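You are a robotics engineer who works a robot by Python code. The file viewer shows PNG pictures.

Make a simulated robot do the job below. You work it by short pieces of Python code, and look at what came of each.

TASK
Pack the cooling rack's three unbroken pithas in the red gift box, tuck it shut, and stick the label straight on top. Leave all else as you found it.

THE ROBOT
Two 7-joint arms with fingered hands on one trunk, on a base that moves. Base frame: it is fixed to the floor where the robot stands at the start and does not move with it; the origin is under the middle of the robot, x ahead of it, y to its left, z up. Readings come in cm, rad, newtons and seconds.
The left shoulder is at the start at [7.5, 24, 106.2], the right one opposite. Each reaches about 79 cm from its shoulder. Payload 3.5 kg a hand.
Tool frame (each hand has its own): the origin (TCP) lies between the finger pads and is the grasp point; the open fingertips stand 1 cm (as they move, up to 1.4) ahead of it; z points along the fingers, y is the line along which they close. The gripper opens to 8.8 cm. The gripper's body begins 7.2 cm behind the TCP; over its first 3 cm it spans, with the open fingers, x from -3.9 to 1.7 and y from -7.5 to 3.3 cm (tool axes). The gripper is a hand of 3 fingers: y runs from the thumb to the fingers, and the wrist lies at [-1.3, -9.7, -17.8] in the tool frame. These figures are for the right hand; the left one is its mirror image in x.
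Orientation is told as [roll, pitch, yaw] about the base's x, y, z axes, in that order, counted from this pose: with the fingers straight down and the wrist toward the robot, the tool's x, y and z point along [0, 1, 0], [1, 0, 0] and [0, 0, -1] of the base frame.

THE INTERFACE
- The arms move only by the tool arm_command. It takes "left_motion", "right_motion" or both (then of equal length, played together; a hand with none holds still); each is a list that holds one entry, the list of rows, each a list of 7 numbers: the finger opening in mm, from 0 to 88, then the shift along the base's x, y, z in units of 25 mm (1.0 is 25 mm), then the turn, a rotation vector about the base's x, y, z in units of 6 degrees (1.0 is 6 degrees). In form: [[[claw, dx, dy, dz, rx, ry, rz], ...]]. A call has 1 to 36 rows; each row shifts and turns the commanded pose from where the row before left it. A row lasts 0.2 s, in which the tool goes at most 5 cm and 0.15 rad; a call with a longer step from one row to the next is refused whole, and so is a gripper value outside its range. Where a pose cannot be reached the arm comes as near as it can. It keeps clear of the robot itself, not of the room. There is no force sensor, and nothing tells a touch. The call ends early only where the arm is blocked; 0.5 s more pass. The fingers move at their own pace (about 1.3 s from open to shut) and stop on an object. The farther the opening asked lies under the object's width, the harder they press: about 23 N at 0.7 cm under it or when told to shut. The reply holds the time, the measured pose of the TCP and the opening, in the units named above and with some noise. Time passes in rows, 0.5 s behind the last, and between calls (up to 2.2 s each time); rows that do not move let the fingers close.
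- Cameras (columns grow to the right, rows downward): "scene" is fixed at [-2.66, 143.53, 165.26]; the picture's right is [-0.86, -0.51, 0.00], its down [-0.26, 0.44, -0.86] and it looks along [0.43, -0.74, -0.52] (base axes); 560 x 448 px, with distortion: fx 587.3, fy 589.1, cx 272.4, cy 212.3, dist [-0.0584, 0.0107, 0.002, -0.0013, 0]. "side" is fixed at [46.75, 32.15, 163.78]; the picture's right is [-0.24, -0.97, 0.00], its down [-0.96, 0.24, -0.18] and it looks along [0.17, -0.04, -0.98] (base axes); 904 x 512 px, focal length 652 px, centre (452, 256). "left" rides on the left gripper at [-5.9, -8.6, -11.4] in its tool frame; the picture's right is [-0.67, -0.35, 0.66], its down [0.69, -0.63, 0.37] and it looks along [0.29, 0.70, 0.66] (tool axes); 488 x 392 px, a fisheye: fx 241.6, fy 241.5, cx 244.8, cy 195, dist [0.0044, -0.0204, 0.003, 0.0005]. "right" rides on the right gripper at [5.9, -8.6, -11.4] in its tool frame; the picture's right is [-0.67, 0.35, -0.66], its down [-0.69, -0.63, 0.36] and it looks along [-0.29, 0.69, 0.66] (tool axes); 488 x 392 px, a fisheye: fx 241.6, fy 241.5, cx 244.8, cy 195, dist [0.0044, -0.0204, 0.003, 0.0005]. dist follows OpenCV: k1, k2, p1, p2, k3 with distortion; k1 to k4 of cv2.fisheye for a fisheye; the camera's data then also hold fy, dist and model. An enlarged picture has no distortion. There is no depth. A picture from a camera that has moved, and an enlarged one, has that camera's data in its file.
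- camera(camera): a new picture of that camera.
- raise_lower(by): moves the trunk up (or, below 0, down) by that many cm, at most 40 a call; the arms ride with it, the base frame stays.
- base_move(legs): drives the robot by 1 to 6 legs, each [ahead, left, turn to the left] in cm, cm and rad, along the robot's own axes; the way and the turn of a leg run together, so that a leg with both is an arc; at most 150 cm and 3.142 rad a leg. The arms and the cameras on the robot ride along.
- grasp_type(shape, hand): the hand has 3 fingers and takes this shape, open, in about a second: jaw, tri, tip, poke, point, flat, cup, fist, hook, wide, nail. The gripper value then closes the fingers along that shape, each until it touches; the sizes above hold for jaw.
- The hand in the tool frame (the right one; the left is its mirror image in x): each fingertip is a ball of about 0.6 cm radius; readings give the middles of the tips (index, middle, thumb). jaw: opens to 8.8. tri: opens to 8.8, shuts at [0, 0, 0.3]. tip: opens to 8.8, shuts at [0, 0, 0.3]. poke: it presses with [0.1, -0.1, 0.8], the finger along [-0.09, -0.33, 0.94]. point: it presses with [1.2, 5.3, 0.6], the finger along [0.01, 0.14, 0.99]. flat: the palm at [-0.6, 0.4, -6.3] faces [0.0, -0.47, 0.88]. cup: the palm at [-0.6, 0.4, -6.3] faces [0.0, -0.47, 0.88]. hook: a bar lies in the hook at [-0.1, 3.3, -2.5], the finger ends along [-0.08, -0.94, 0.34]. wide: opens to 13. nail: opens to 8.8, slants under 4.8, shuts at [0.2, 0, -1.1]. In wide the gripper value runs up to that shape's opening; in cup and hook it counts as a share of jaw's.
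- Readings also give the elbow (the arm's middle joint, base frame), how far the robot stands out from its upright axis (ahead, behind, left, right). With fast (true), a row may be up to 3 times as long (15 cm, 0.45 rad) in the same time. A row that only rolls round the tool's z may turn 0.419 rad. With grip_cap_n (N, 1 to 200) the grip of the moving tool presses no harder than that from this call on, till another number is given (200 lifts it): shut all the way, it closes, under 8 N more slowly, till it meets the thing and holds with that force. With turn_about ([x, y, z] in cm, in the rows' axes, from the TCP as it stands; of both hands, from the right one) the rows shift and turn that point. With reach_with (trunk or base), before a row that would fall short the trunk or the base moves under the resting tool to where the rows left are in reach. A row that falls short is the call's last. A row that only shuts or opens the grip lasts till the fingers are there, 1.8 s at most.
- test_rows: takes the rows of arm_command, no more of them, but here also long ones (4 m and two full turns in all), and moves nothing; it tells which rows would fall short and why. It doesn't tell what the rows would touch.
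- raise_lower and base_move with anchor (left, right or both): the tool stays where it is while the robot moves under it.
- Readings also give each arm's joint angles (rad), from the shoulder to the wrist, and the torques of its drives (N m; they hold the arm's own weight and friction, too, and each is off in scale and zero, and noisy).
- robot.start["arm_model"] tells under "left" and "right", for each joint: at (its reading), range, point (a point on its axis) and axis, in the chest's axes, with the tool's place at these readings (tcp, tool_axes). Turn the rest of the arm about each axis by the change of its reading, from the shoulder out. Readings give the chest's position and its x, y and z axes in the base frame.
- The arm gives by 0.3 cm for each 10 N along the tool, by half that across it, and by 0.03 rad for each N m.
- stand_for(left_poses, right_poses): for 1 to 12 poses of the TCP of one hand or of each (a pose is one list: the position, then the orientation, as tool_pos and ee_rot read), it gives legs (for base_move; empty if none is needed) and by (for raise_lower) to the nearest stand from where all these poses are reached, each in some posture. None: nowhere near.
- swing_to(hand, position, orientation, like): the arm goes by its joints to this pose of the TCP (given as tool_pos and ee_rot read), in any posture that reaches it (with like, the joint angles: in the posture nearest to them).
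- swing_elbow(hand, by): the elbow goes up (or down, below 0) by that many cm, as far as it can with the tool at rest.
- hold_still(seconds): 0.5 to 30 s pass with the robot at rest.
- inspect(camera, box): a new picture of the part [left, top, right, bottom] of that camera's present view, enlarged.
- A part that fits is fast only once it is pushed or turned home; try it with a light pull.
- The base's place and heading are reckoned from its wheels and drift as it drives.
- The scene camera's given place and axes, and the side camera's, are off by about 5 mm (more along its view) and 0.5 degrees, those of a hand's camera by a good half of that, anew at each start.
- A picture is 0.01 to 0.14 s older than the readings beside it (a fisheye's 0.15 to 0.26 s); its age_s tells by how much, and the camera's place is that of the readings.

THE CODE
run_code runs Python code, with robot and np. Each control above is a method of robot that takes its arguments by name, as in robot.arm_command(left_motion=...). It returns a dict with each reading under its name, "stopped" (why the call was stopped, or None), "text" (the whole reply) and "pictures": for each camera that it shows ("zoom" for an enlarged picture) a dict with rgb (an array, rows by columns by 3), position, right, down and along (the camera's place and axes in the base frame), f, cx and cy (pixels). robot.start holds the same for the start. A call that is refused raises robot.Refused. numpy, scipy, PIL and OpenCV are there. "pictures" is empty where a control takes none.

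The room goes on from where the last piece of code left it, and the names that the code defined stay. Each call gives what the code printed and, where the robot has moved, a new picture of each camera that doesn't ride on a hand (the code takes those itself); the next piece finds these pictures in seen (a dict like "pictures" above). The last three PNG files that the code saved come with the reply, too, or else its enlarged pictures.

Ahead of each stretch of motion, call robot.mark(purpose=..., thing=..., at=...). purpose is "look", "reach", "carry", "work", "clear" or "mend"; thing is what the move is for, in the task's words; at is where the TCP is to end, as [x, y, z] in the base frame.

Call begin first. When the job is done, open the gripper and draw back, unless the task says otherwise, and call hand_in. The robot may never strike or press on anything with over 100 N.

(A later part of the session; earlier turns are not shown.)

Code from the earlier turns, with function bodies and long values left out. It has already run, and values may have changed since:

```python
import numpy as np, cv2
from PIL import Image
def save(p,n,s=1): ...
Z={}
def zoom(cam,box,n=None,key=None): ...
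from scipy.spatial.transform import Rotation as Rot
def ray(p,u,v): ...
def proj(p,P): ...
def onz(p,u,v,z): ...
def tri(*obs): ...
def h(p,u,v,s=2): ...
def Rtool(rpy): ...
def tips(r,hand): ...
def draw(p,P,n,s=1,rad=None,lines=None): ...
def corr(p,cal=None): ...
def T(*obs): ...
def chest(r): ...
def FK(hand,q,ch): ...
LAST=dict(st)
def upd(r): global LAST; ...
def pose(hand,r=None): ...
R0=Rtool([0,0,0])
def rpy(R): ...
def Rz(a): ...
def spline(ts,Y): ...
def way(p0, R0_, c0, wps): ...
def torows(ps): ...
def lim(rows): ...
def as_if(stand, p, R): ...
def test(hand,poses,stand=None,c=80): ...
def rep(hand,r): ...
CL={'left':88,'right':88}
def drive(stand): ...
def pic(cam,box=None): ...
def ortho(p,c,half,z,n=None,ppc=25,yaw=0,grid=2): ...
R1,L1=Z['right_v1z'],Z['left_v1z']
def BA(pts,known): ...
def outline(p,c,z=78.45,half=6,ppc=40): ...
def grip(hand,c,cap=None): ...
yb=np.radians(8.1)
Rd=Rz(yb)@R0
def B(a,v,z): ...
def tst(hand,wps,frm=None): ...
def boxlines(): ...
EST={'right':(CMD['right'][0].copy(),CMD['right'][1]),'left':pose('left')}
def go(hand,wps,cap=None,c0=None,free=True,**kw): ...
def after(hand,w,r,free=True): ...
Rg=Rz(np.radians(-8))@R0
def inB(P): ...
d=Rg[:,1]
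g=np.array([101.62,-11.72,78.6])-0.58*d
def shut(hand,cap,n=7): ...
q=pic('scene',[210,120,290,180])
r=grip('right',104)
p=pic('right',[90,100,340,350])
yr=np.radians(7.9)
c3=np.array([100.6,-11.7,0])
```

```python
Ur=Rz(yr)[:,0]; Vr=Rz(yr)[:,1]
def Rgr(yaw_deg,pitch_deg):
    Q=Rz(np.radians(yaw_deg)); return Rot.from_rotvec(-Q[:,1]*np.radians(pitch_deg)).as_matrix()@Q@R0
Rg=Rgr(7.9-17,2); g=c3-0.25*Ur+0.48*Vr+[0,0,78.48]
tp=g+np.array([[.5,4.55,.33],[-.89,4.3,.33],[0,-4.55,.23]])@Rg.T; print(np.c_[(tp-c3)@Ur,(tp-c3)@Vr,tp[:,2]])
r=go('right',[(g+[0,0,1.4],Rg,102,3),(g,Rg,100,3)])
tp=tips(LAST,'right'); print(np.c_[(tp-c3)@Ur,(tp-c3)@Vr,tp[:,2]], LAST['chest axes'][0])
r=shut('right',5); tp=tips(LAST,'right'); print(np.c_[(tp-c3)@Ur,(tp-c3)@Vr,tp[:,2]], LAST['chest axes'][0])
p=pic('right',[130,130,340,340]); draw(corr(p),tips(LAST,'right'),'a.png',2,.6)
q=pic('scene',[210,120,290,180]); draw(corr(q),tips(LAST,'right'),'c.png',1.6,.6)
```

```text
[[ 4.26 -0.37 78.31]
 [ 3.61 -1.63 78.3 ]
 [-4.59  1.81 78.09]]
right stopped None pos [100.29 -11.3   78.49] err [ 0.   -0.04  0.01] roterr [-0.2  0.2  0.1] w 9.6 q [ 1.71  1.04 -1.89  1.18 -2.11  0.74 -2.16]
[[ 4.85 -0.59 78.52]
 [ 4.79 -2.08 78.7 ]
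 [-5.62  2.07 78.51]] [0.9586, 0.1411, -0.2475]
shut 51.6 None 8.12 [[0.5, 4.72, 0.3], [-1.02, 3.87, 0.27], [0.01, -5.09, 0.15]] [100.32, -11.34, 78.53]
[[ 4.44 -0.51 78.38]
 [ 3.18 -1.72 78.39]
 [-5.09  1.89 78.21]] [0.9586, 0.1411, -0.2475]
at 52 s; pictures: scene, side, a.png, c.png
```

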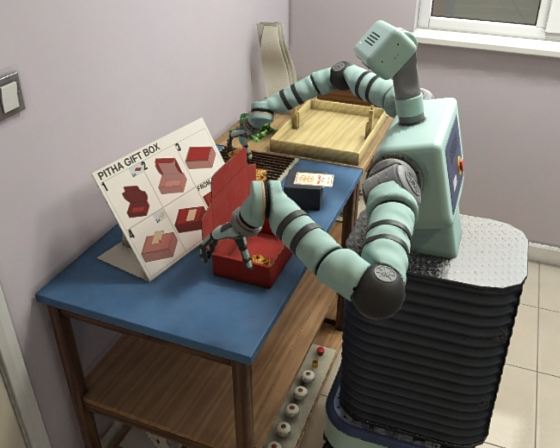

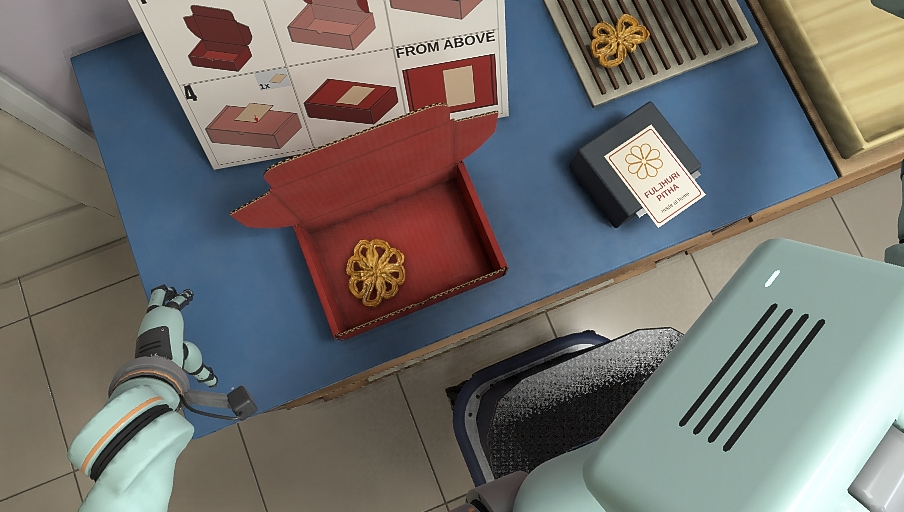

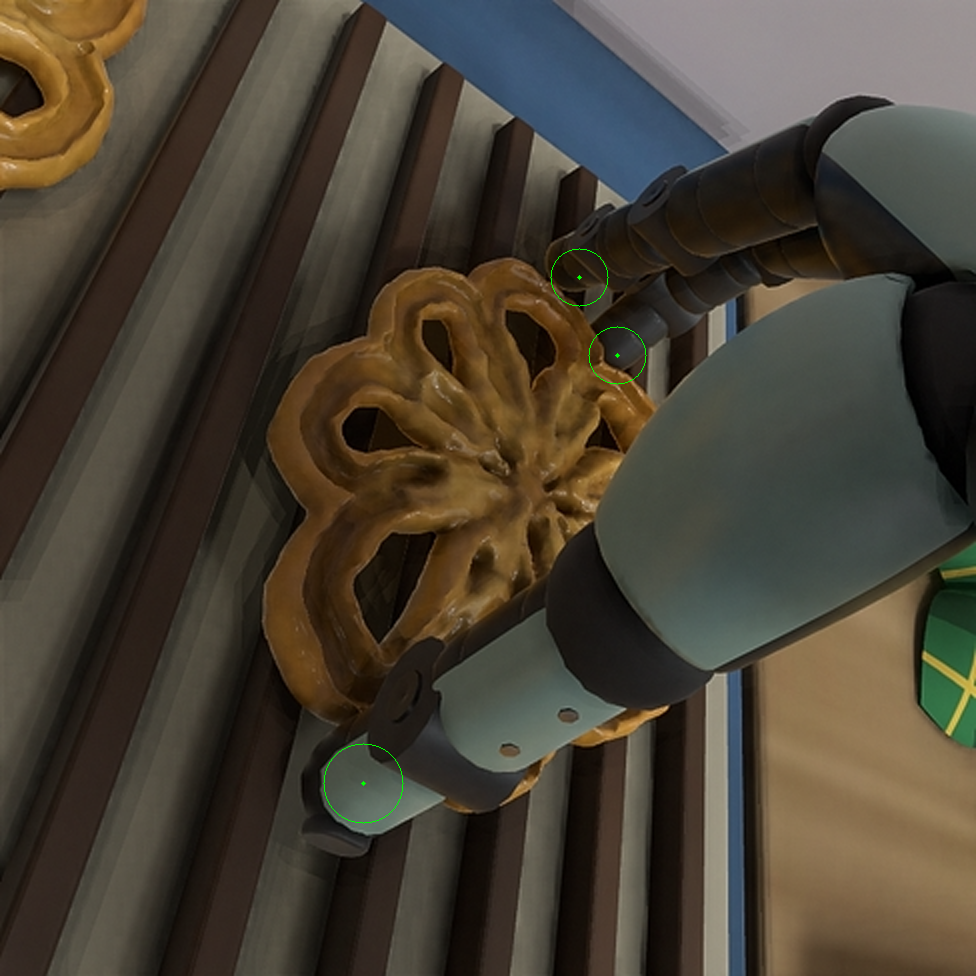

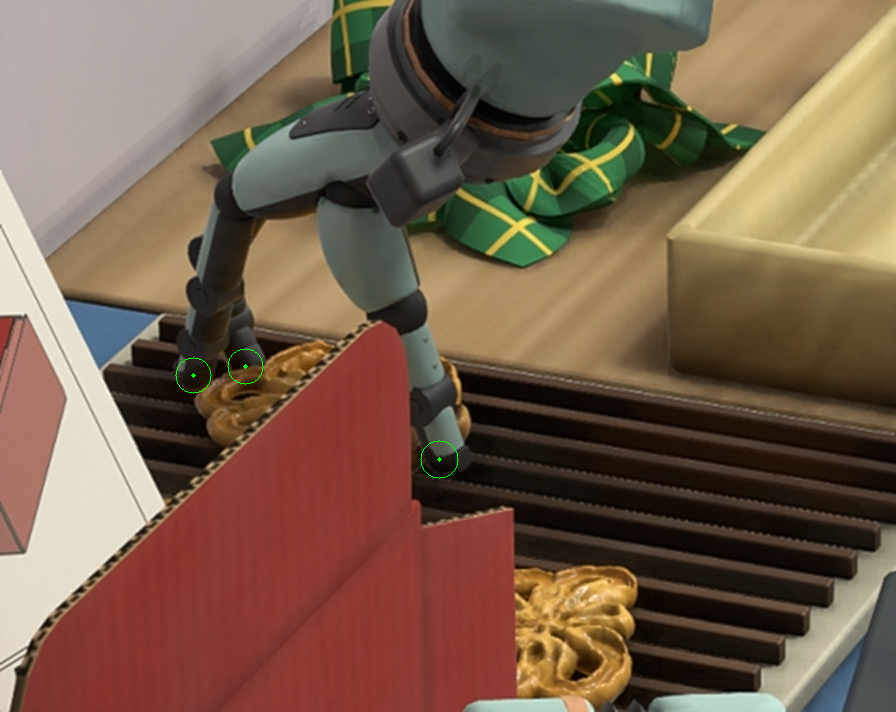

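```python
robot.mark(purpose='carry',thing='second pitha into the red gift box',at=list(B(7.9,-4.6,77.7)))
r=go('right',[(g+[0,0,.2],Rg,0,3),(g+[0,0,.45],Rg,0,4)]); print(r['right_fingertips'])
p=pic('right',[130,130,340,340]); draw(corr(p),tips(LAST,'right'),'a.png',2,.6)
q=pic('scene',[210,120,290,180]); draw(corr(q),tips(LAST,'right'),'c.png',1.6,.6)
```

```text
right stopped None pos [100.37 -11.22  78.98] err [0.08 0.04 0.05] roterr [ 0.09 -0.19 -0.01] w 7.4 q [ 1.72  1.05 -1.89  1.19 -2.12  0.74 -2.15]
[[0.49, 4.32, 0.33], [-1.04, 3.76, 0.37], [0.0, -4.66, 0.13]]
at 53 s; pictures: scene, side, a.png, c.png
```

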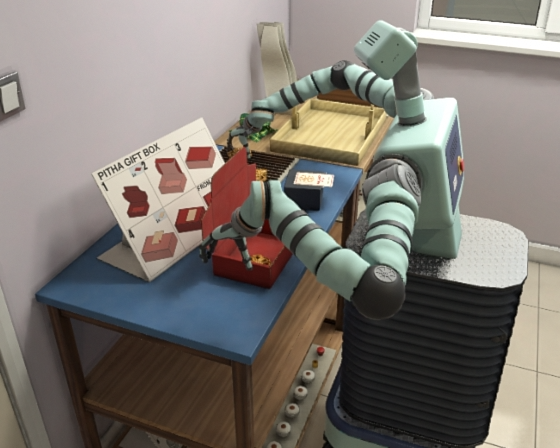

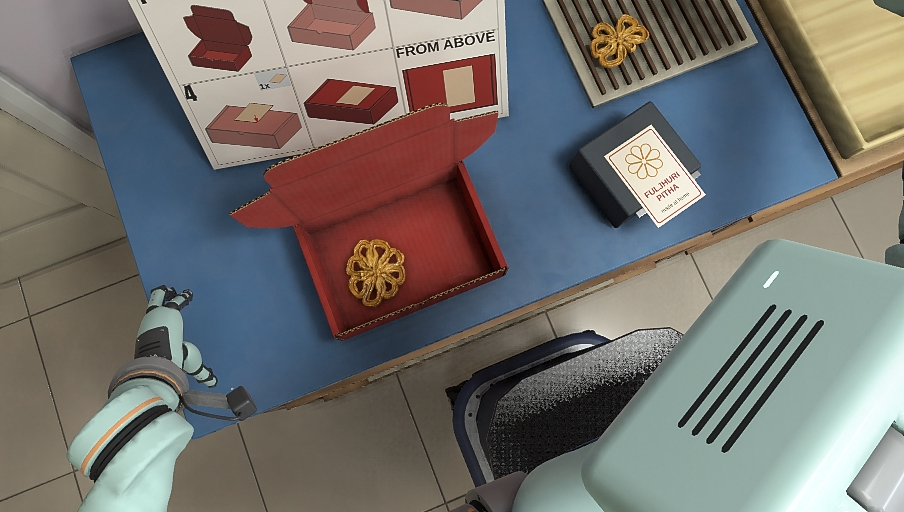

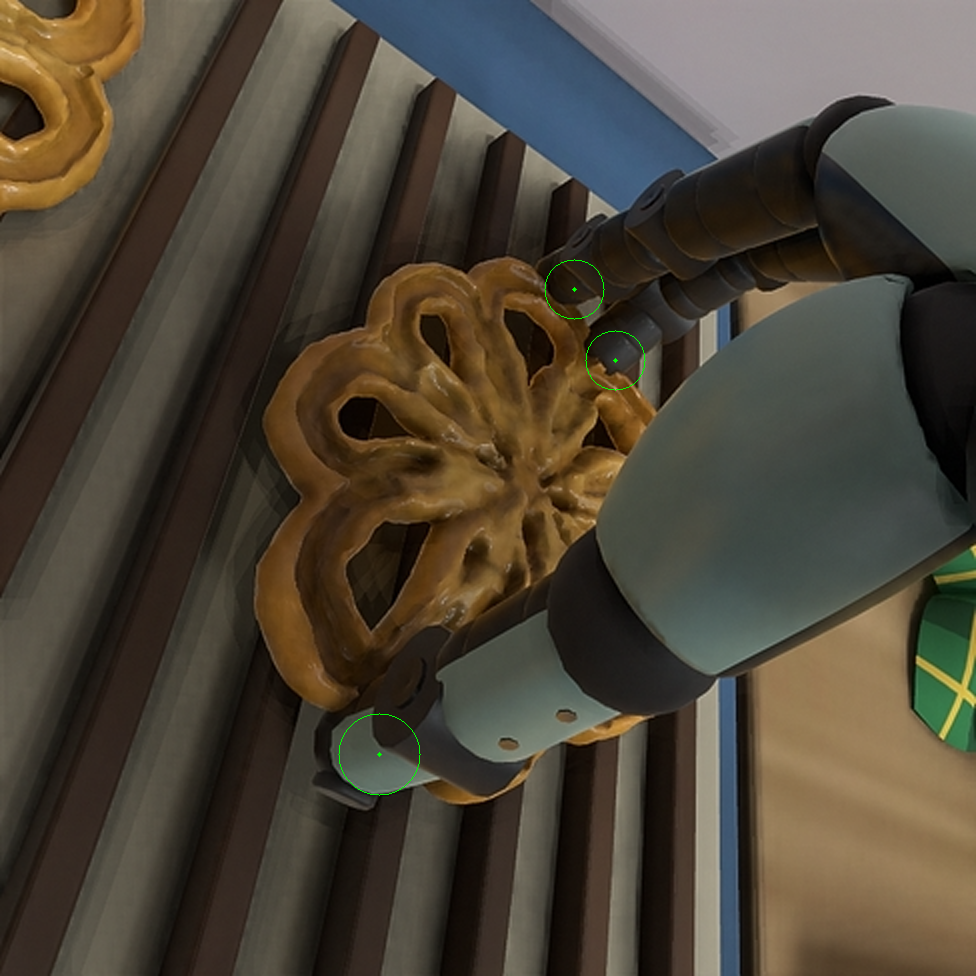

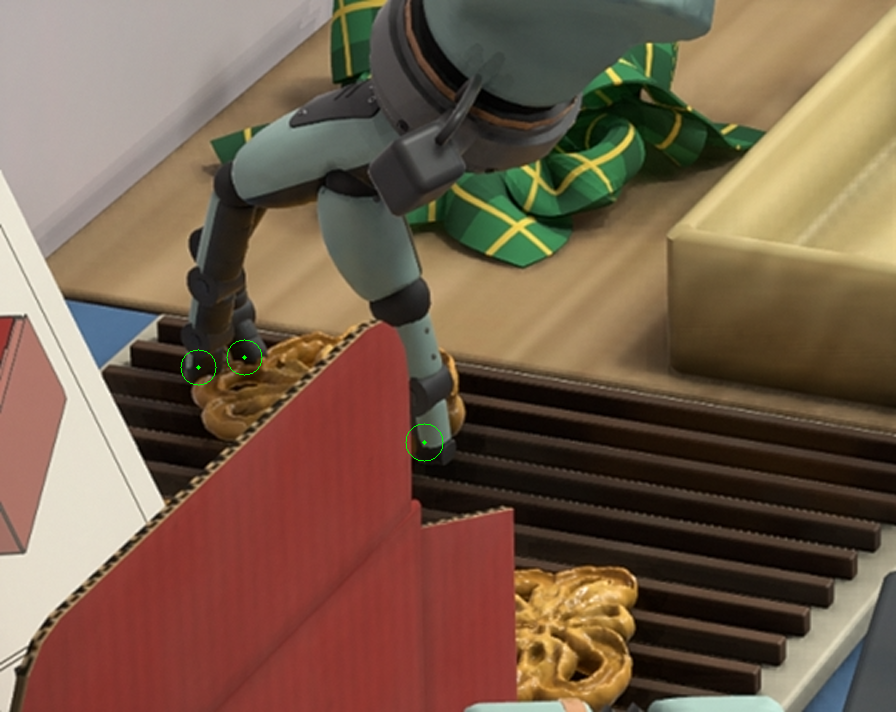

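```python
pa=p
r=go('right',[(g+[0,0,2.0],Rg,0,6)]); print(r['right_fingertips'])
p=pic('right',[130,130,340,340]); draw(corr(p),tips(LAST,'right'),'a.png',2,.6)
q=pic('scene',[210,120,290,180]); draw(corr(q),tips(LAST,'right'),'c.png',1.6,.6)
```

```text
right stopped None pos [100.35 -11.23  80.51] err [0.06 0.03 0.03] roterr [ 0.09 -0.19 -0.01] w 7.36 q [ 1.75  1.07 -1.89  1.21 -2.1   0.77 -2.18]
[[0.49, 4.21, 0.46], [-1.04, 3.76, 0.37], [0.0, -4.66, 0.13]]
at 55 s; pictures: scene, side, a.png, c.png
```

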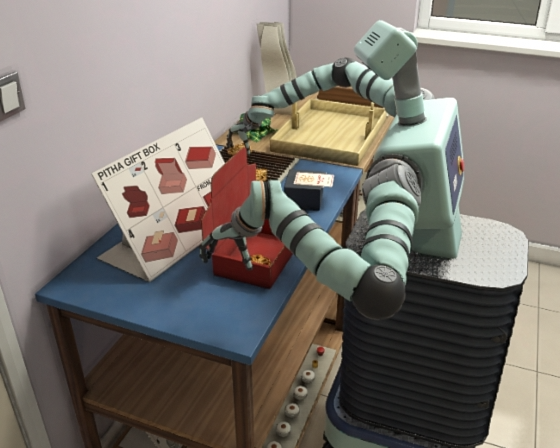

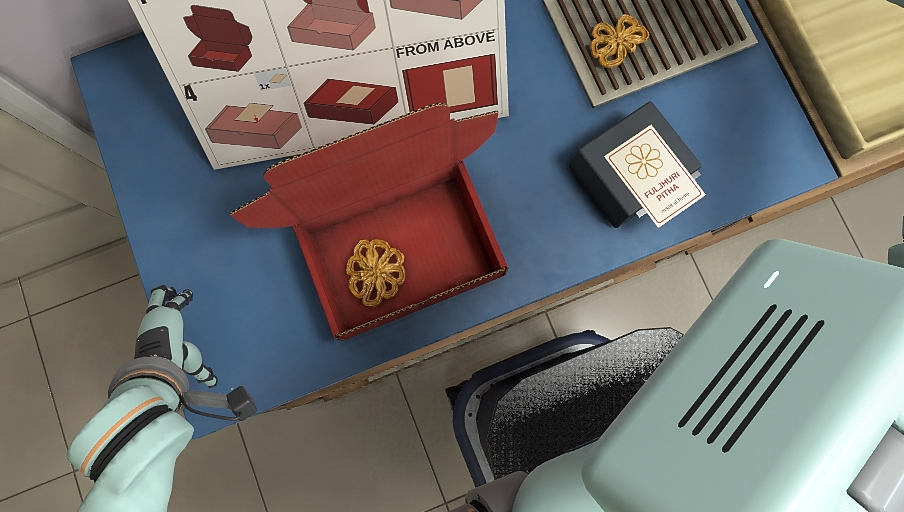

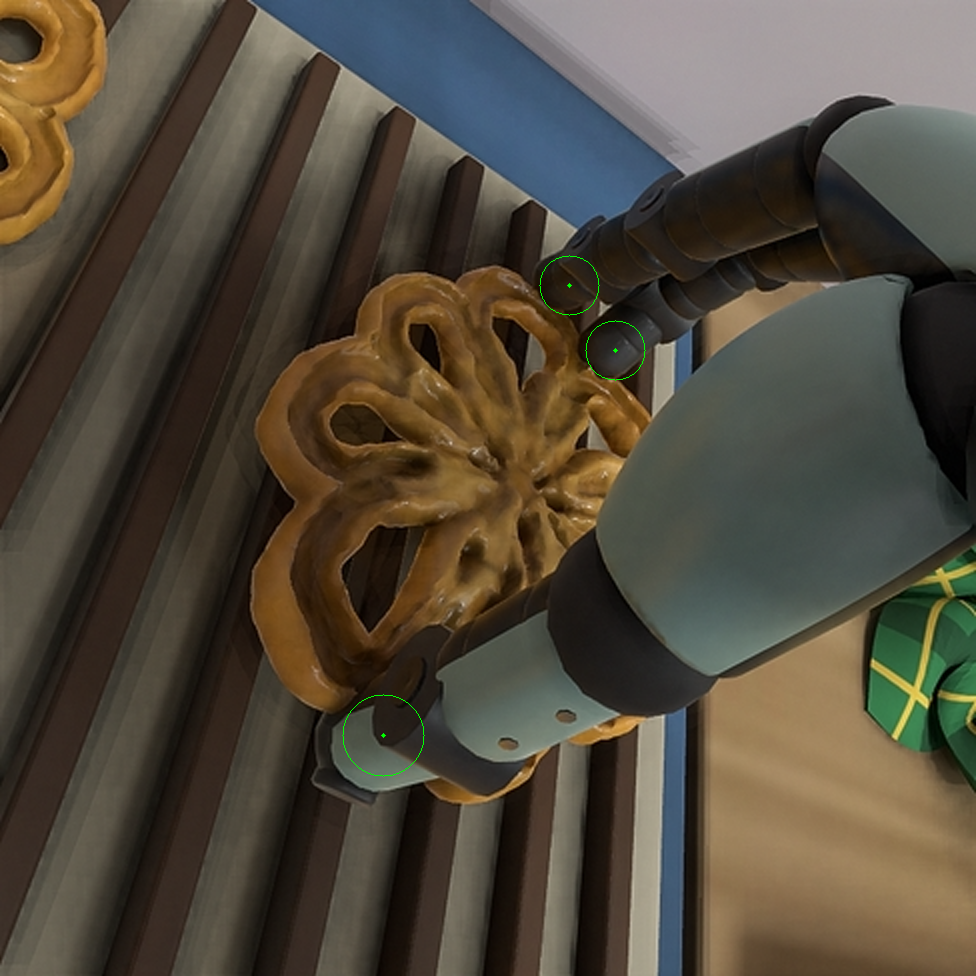

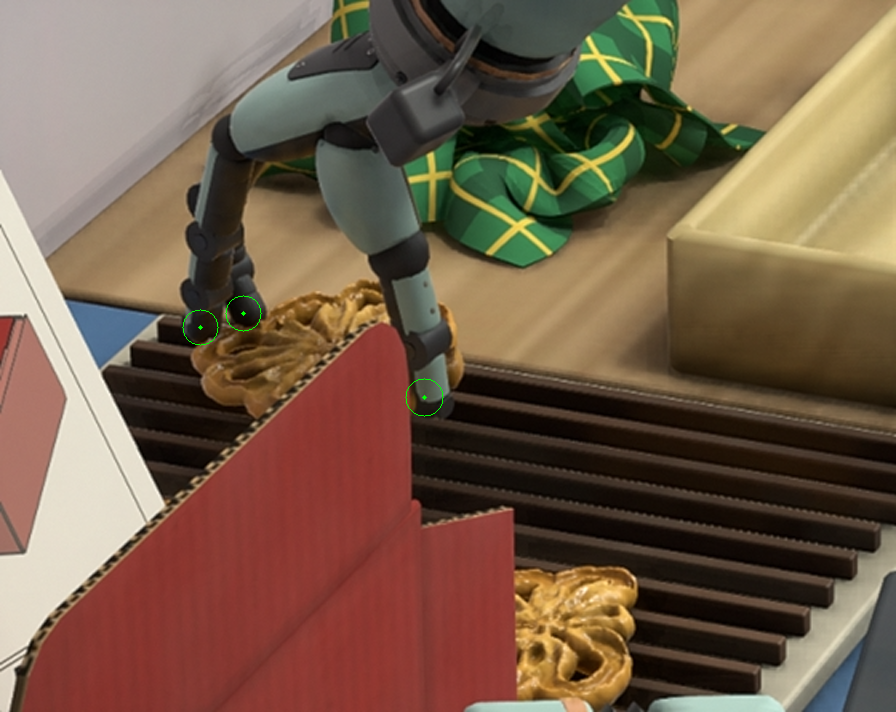

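```python
def shiftof(a,b,box):
    A=cv2.cvtColor(a['rgb'],cv2.COLOR_RGB2GRAY).astype(np.float32);Bm=cv2.cvtColor(b['rgb'],cv2.COLOR_RGB2GRAY).astype(np.float32)
    l,t,r_,b_=box; m=cv2.matchTemplate(Bm,A[t:b_,l:r_],cv2.TM_CCOEFF_NORMED); _,s,_,loc=cv2.minMaxLoc(m); return loc[0]-l,loc[1]-t,round(s,2)
p1=p
r=upd(robot.hold_still(seconds=2)); print(r['t'],r['right_width'],r['right_fingertips'])
p=pic('right',[130,130,340,340]); draw(corr(p),tips(LAST,'right'),'a.png',2,.6)
print(shiftof(pa,p1,(235,140,285,200)),shiftof(p1,p,(235,140,285,200)),shiftof(pa,p1,(140,270,200,340)),shiftof(p1,p,(140,270,200,340)))
q=pic('scene',[210,120,290,180]); draw(corr(q),tips(LAST,'right'),'c.png',1.6,.6)
```

```text
56.6 7.36 [[0.49, 4.21, 0.46], [-1.04, 3.76, 0.37], [0.0, -4.66, 0.13]]
(-5, 4, 0.72) (0, 0, 0.91) (-2, 1, 0.93) (0, 0, 0.98)
at 57 s; pictures: scene, side, a.png, c.png
```

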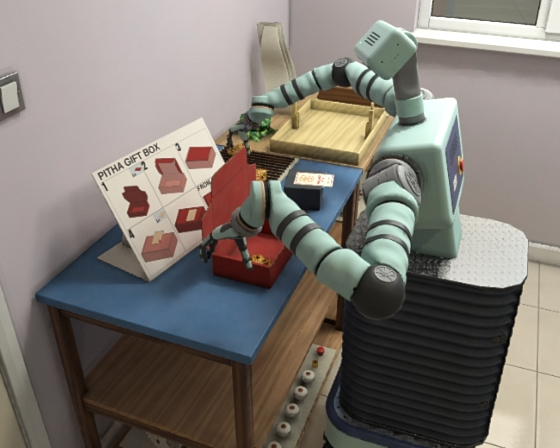

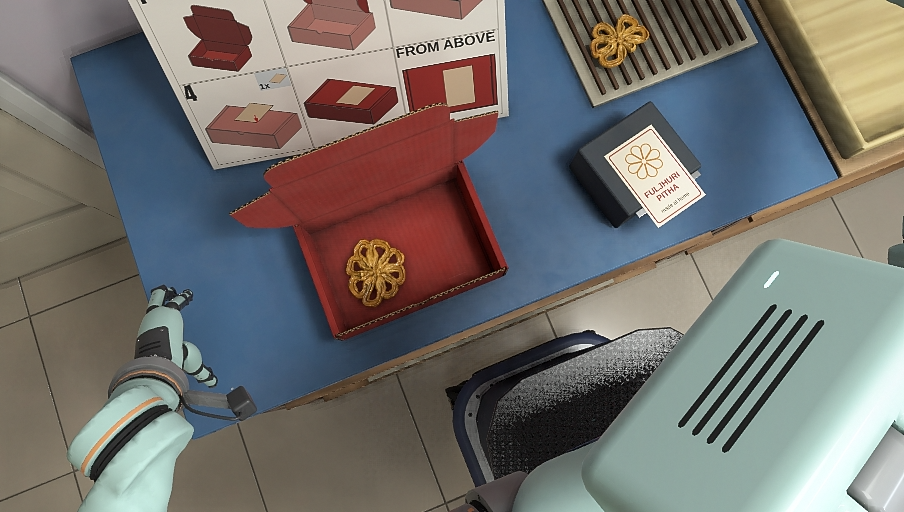

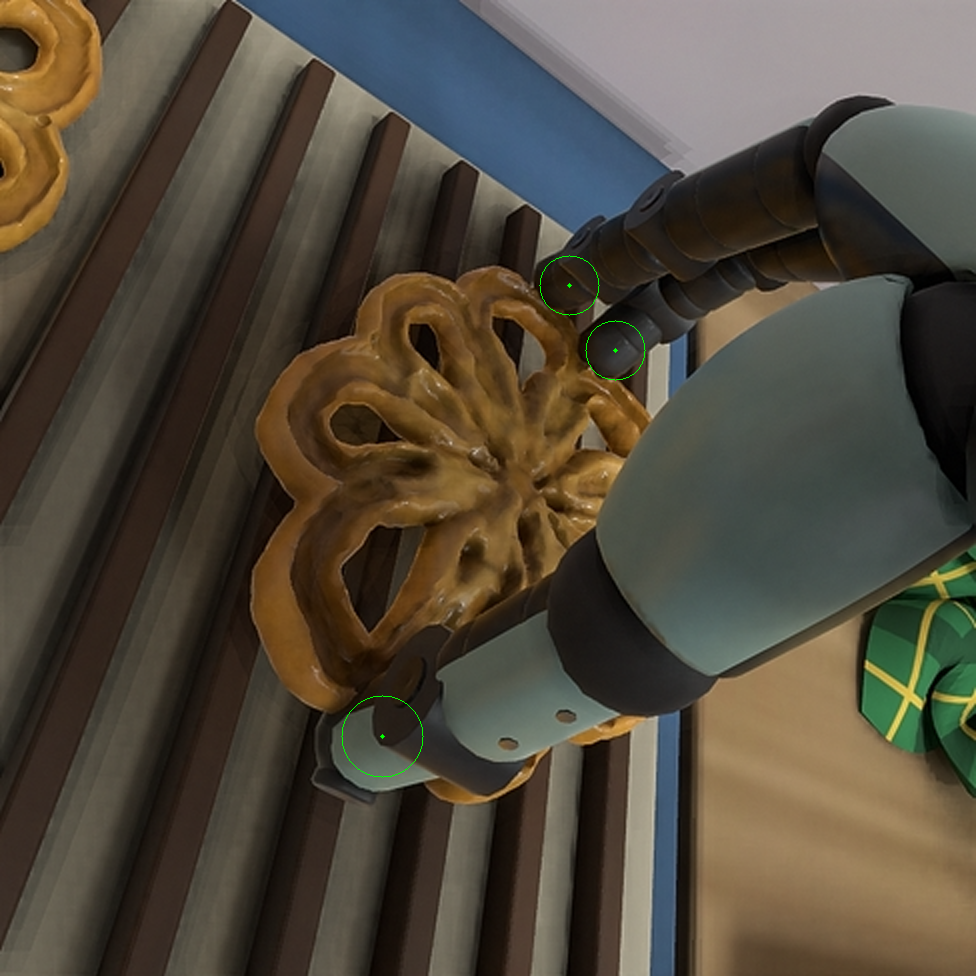

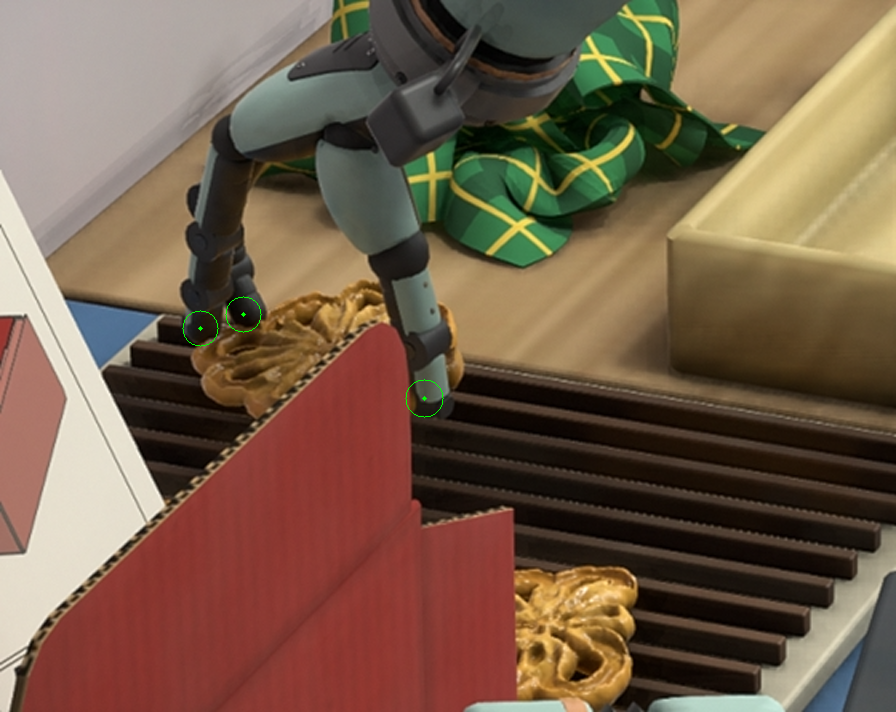

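```python
Rp=Rgr(8.1,2)
wps=[(np.array([92,-10,83.5]),Rgr(-3,2),0,6),(np.array([80,-6,87]),Rgr(4,2),0,5),(B(8.5,-22,87.3),Rp,0,8),(B(8.6,-11,86.5),Rp,0,4),(B(7.9,-4.2,83.5),Rp,0,5)]
tst('right',wps+[(B(7.9,-4.2,77.8),Rp,0,6)],EST['right'])
P=np.array([w[0] for w in way(*EST['right'],0,wps)]); print(inB(P)[6:])
r=go('right',wps); print(r['right_fingertips'])
p2=p; p=pic('right',[130,130,340,340]); print(shiftof(p2,p,(235,140,285,200)))
p=pic('right'); draw(corr(p),tips(LAST,'right'),'a.png',2,.6,boxlines())
q=pic('side',[250,130,540,350]); draw(corr(q),tips(LAST,'right'),'c.png',1,.6,boxlines())
```

```text
(34, np.float64(3.32), np.float64(0.028)) right hand would fall short: row 27 (row 27: the arm would meet the robot's body; short by 0.7 cm and 0.0 rad; another posture of the arm reaches the last pose; with reach_with the robot looks for a place from which the rows are in reach)
[[-14.13 -48.62  83.5 ]
 [-12.16 -47.89  84.23]
 [ -9.82 -46.9   85.12]
 [ -7.33 -45.71  85.99]
 [ -4.92 -44.38  86.68]
 [ -2.81 -42.97  87.  ]
 [ -0.92 -41.25  87.07]
 [  0.97 -39.06  87.13]
 [  2.78 -36.5   87.18]
 [  4.46 -33.68  87.23]
 [  5.94 -30.7   87.26]
 [  7.15 -27.69  87.28]
 [  8.02 -24.76  87.3 ]
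 [  8.5  -22.    87.3 ]
 [  8.69 -19.15  87.23]
 [  8.76 -16.1   87.05]
 [  8.72 -13.26  86.79]
 [  8.6  -11.    86.5 ]
 [  8.42  -9.12  86.  ]
 [  8.24  -7.28  85.23]
 [  8.07  -5.71  84.41]
 [  7.95  -4.61  83.76]
 [  7.9   -4.2   83.5 ]]
right stopped None pos [64.03 30.91 83.65] err [0.1  0.04 0.15] roterr [-0.06  0.04 -0.02] w 0.0 q [ 2.3   0.18 -1.85  1.85 -2.37  1.48 -1.27]
[[0.56, 0.23, 0.45], [-0.88, 0.12, 0.32], [0.01, -0.49, 0.38]]
(-82, -27, 0.45)
at 63 s; pictures: scene, side, a.png, c.png
```

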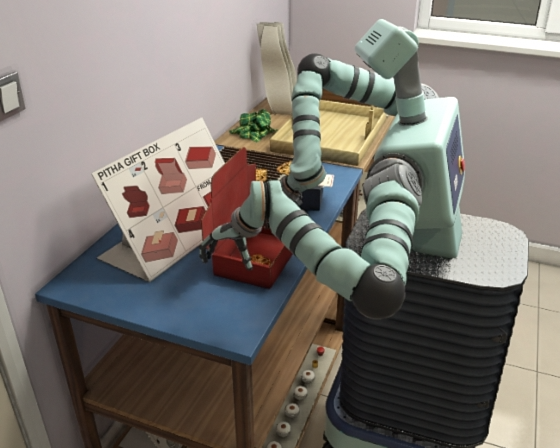

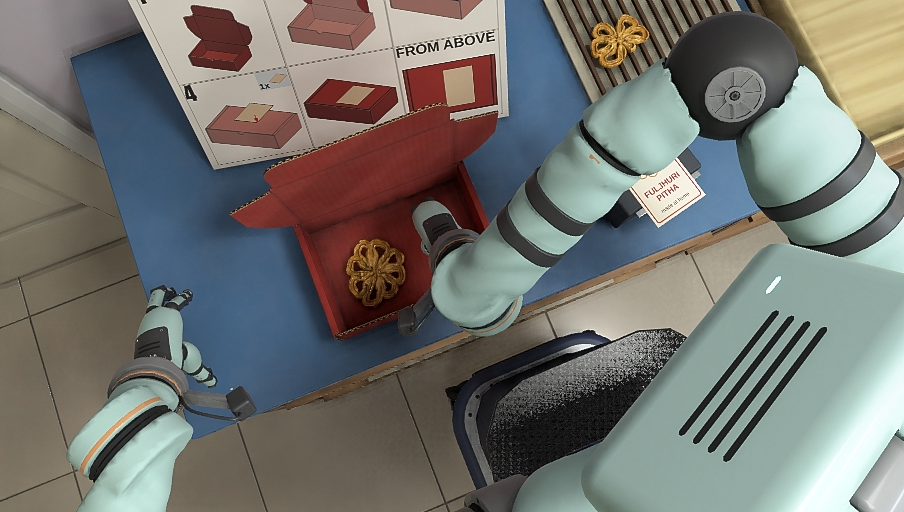

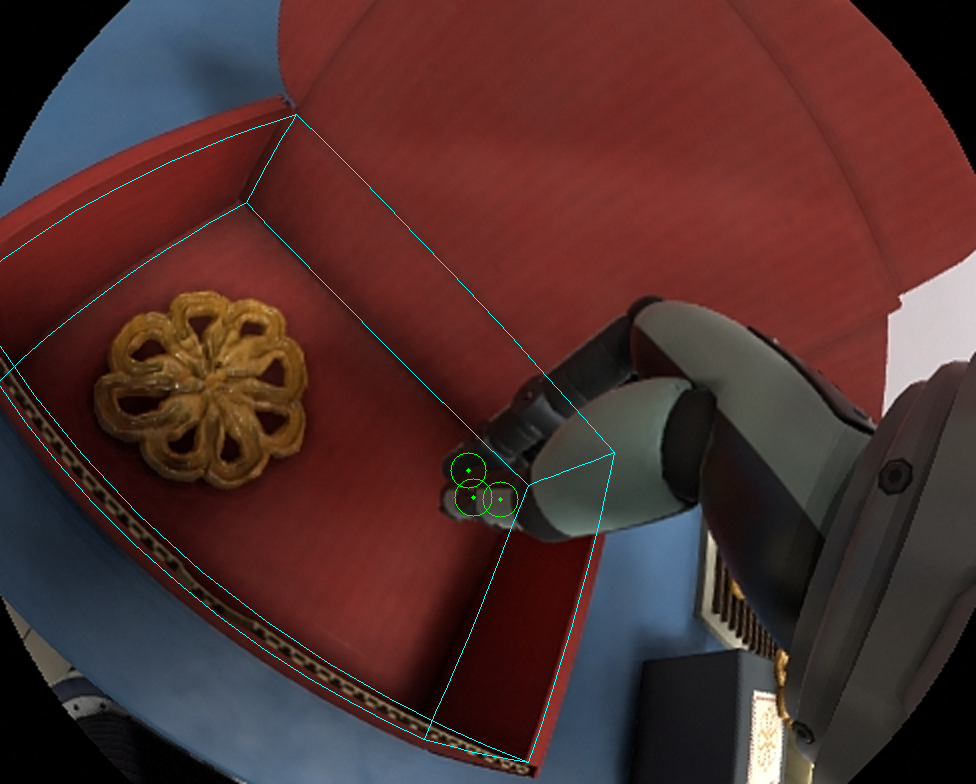

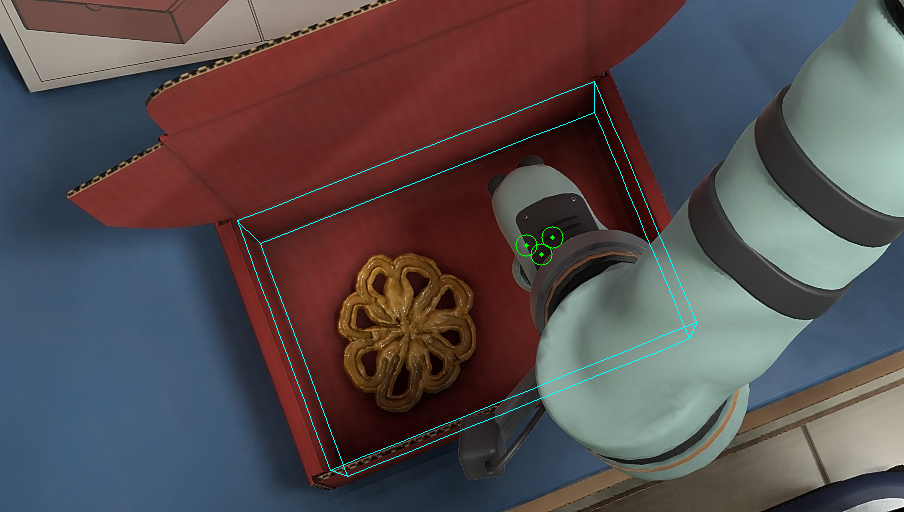

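```python
q=pic('scene',[245,140,325,200]); save(q,'a.png',1.8); Z['scene_drop']=q
p=pic('right',[330,260,430,380]); save(p,'b.png',2); Z['right_drop']=p
q=pic('side',[580,30,780,200]); save(q,'c.png')
```

```text
at 66 s; pictures: a.png, b.png, c.png
```

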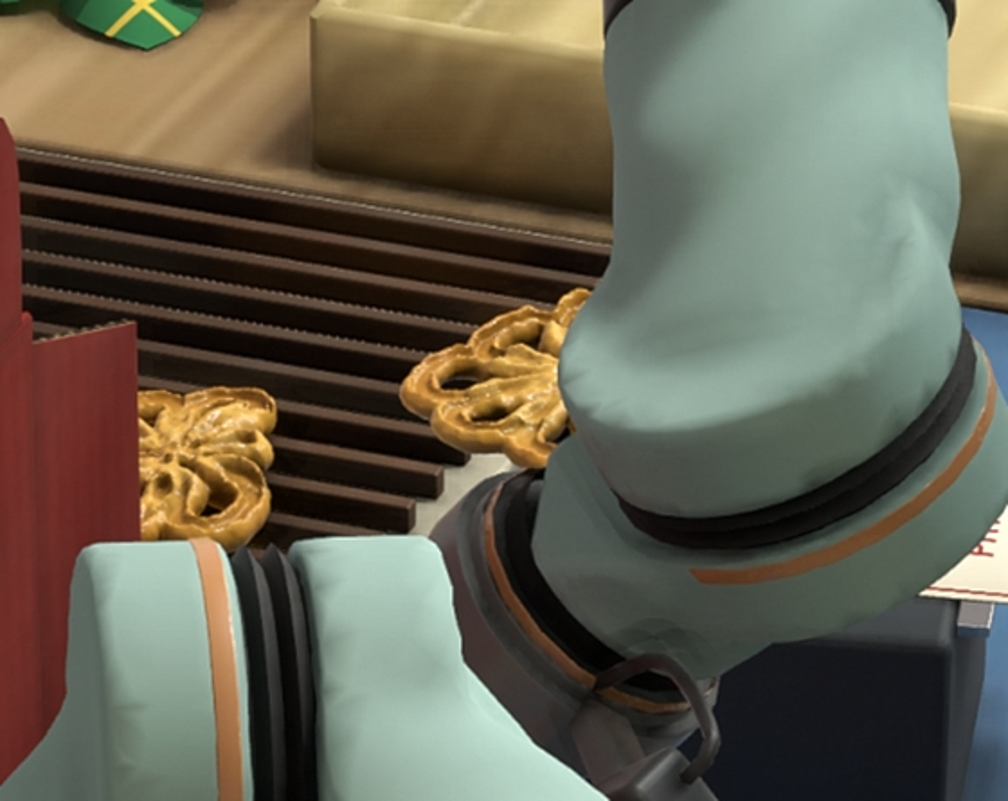

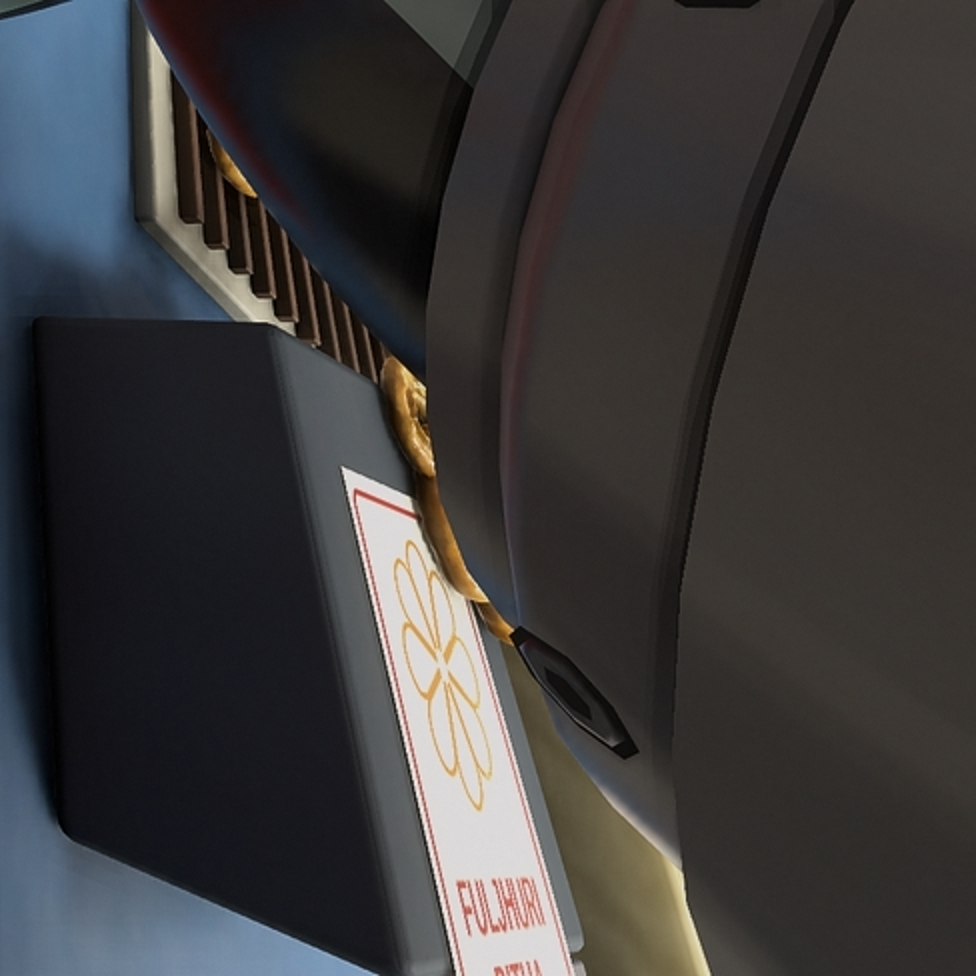

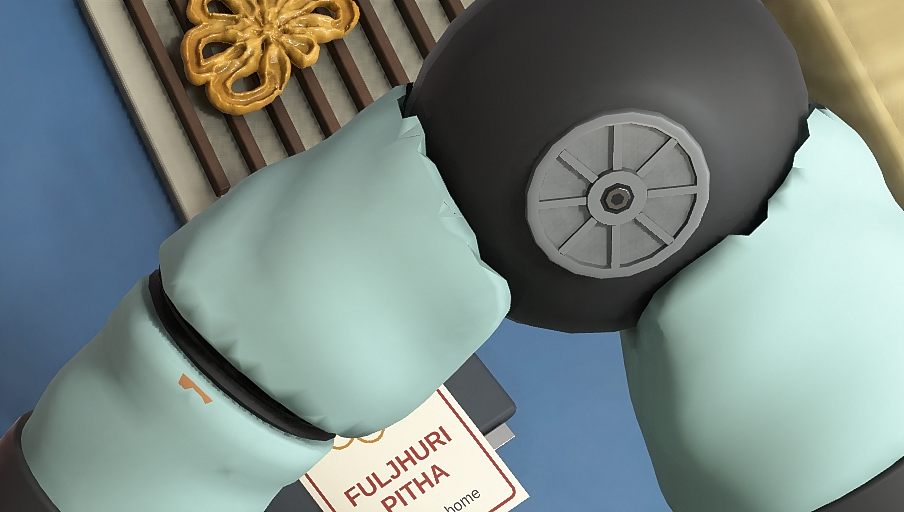

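```python
print(onz(corr(Z['scene_drop']),560/1.8,385/1.8,84.6),onz(corr(Z['scene_drop']),402/1.8,392/1.8,84.3))
robot.mark(purpose='mend',thing='second pitha, fallen on the label dispenser',at=[71.5,3.5,84.3])
wps=[(B(9,-7,88.5),Rd,20,4),(B(9.5,-20,91),Rd,80,5),(np.array([70,1.5,91]),Rd,108,6)]
tst('right',wps,EST['right'])
r=go('right',wps)
p=pic('right',[110,110,360,360]); save(p,'a.png',2); Z['right_v4']=p
ortho(corr(p),[71,3],9,84.3,'b.png',ppc=50,grid=1,yaw=yb)
q=pic('scene',[255,140,345,210]); draw(corr(q),tips(LAST,'right'),'c.png',1.8,.6); Z['scene_v4']=q
```

```text
[73.67  0.48 84.6 ] [77.15  2.19 84.3 ]
(15, np.float64(3.17), np.float64(0.012)) right hand would fall short: row 12 (row 12: joint 3, 4 at its end (1 is at the shoulder); short by 1.0 cm and 0.0 rad; another posture of the arm reaches the last pose; with reach_with the robot looks for a place from which the rows are in reach)
right stopped None pos [67.27  7.49 90.81] err [-2.73  5.99 -0.19] roterr [-0.16  0.32 -0.08] w 9.06 q [ 2.88  0.69 -2.56  2.51 -2.44  0.76 -0.84]
at 70 s; pictures: scene, side, a.png, b.png, c.png
```

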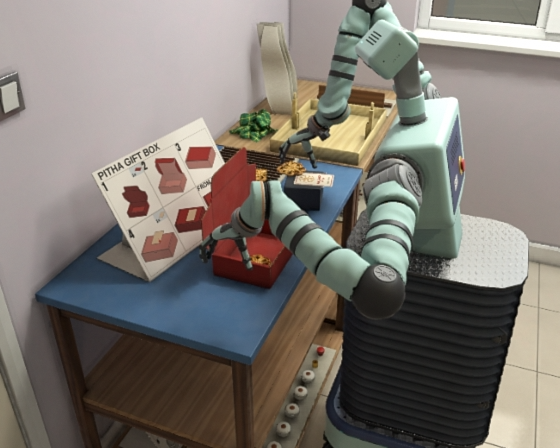

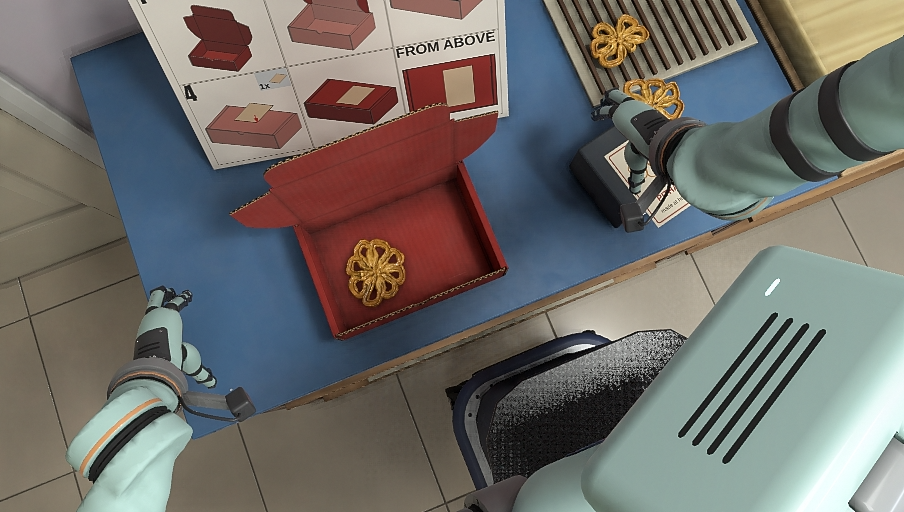

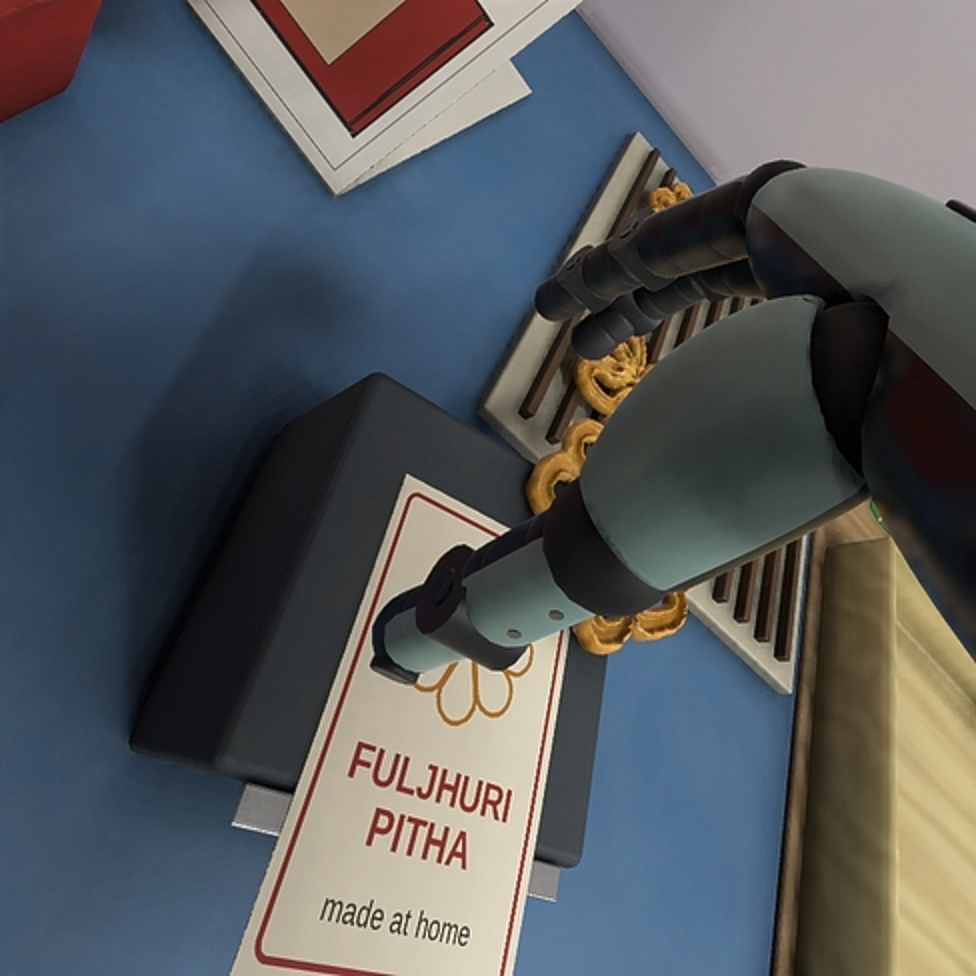

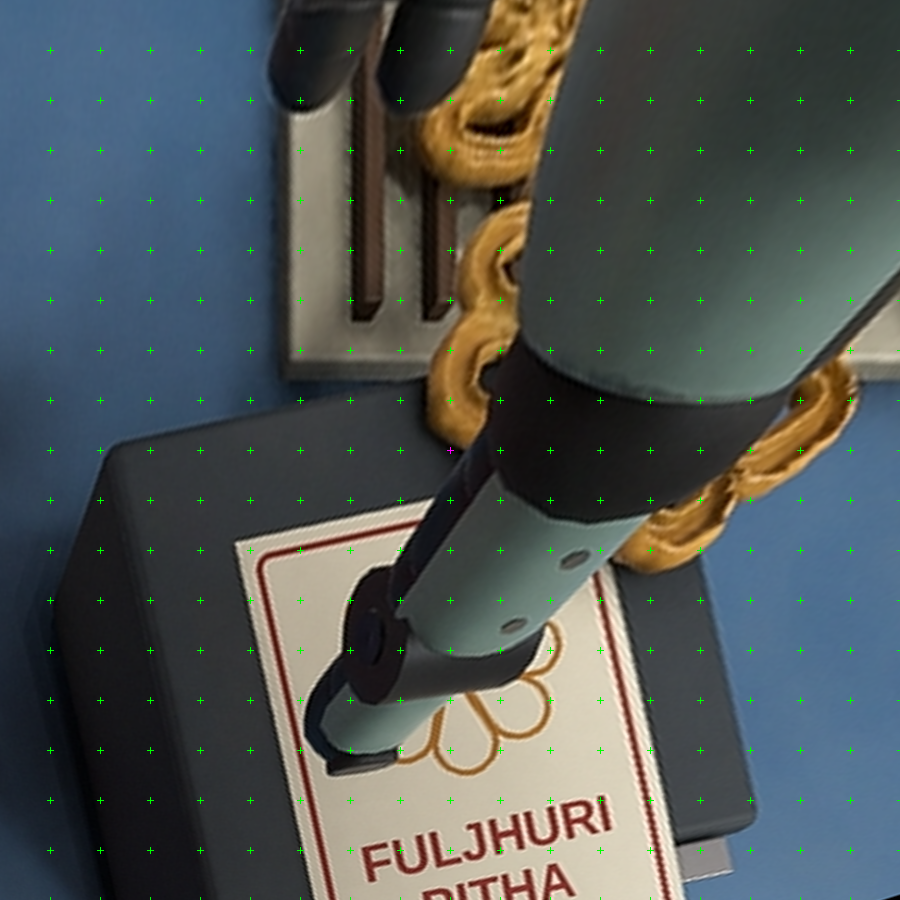

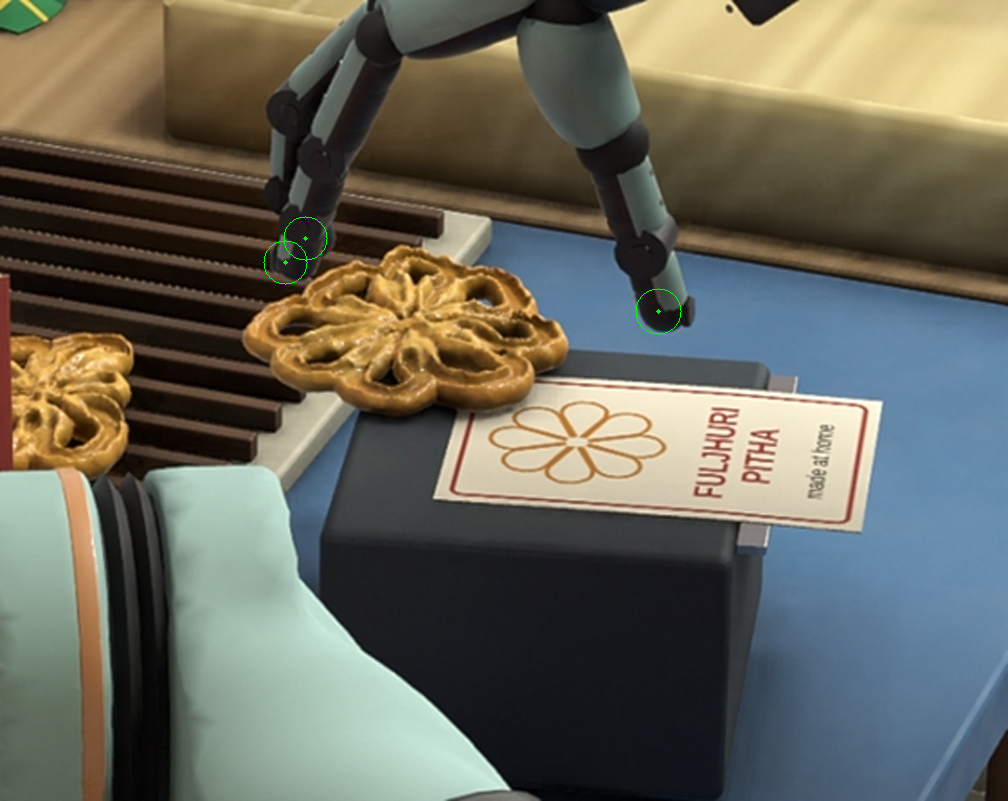

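```python
EST['right']=pose('right'); CL['right']=91
q=pic('side',[590,55,720,150]); Z['side_v4']=q; save(q,'c.png')
c4=np.array([73.4,-.3,0])
im1=ortho(corr(q),c4,7,84.2,ppc=45,grid=1); im2=ortho(corr(Z['scene_v4']),c4,7,84.2,ppc=45,grid=1)
Image.fromarray(np.hstack([im1,im2])).save('a.png')
im3=ortho(corr(Z['right_v4']),c4,7,84.2,ppc=45,grid=1); im4=ortho(corr(R1),[101.58,-11.82],7,78.35,ppc=45,grid=1)
Image.fromarray(np.hstack([im3,im4])).save('b.png')
for yaw in (50,65):
    Rg=Rgr(yaw,3); wps=[(c4+[0,0,88],Rg,104,12),(c4+[0,0,84.05],Rg,104,4),(c4+[0,0,87],Rg,104,4),(B(8.5,-22,87.3),Rgr(40,2),0,8),(B(7.9,-4.4,83.5),Rgr(35,2),0,5),(B(7.9,-4.4,78),Rgr(35,2),0,3)]
    tst('right',wps,EST['right'])
```

```text
(36, np.float64(4.72), np.float64(0.091)) right hand would fall short: row 2, 4 (row 2: joint 3, 4 at its end (1 is at the shoulder); short by 0.5 cm and 0.035 rad; another posture of the arm reaches the last pose; with reach_with the robot looks for a place from which the rows are in reach)
(36, np.float64(4.72), np.float64(0.123)) right hand would fall short: row 2, 3 (row 2: joint 3, 4 at its end (1 is at the shoulder); short by 0.5 cm and 0.052 rad; another posture of the arm reaches the last pose; with reach_with the robot looks for a place from which the rows are in reach)
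at 70 s; pictures: scene, side, c.png, a.png, b.png
```

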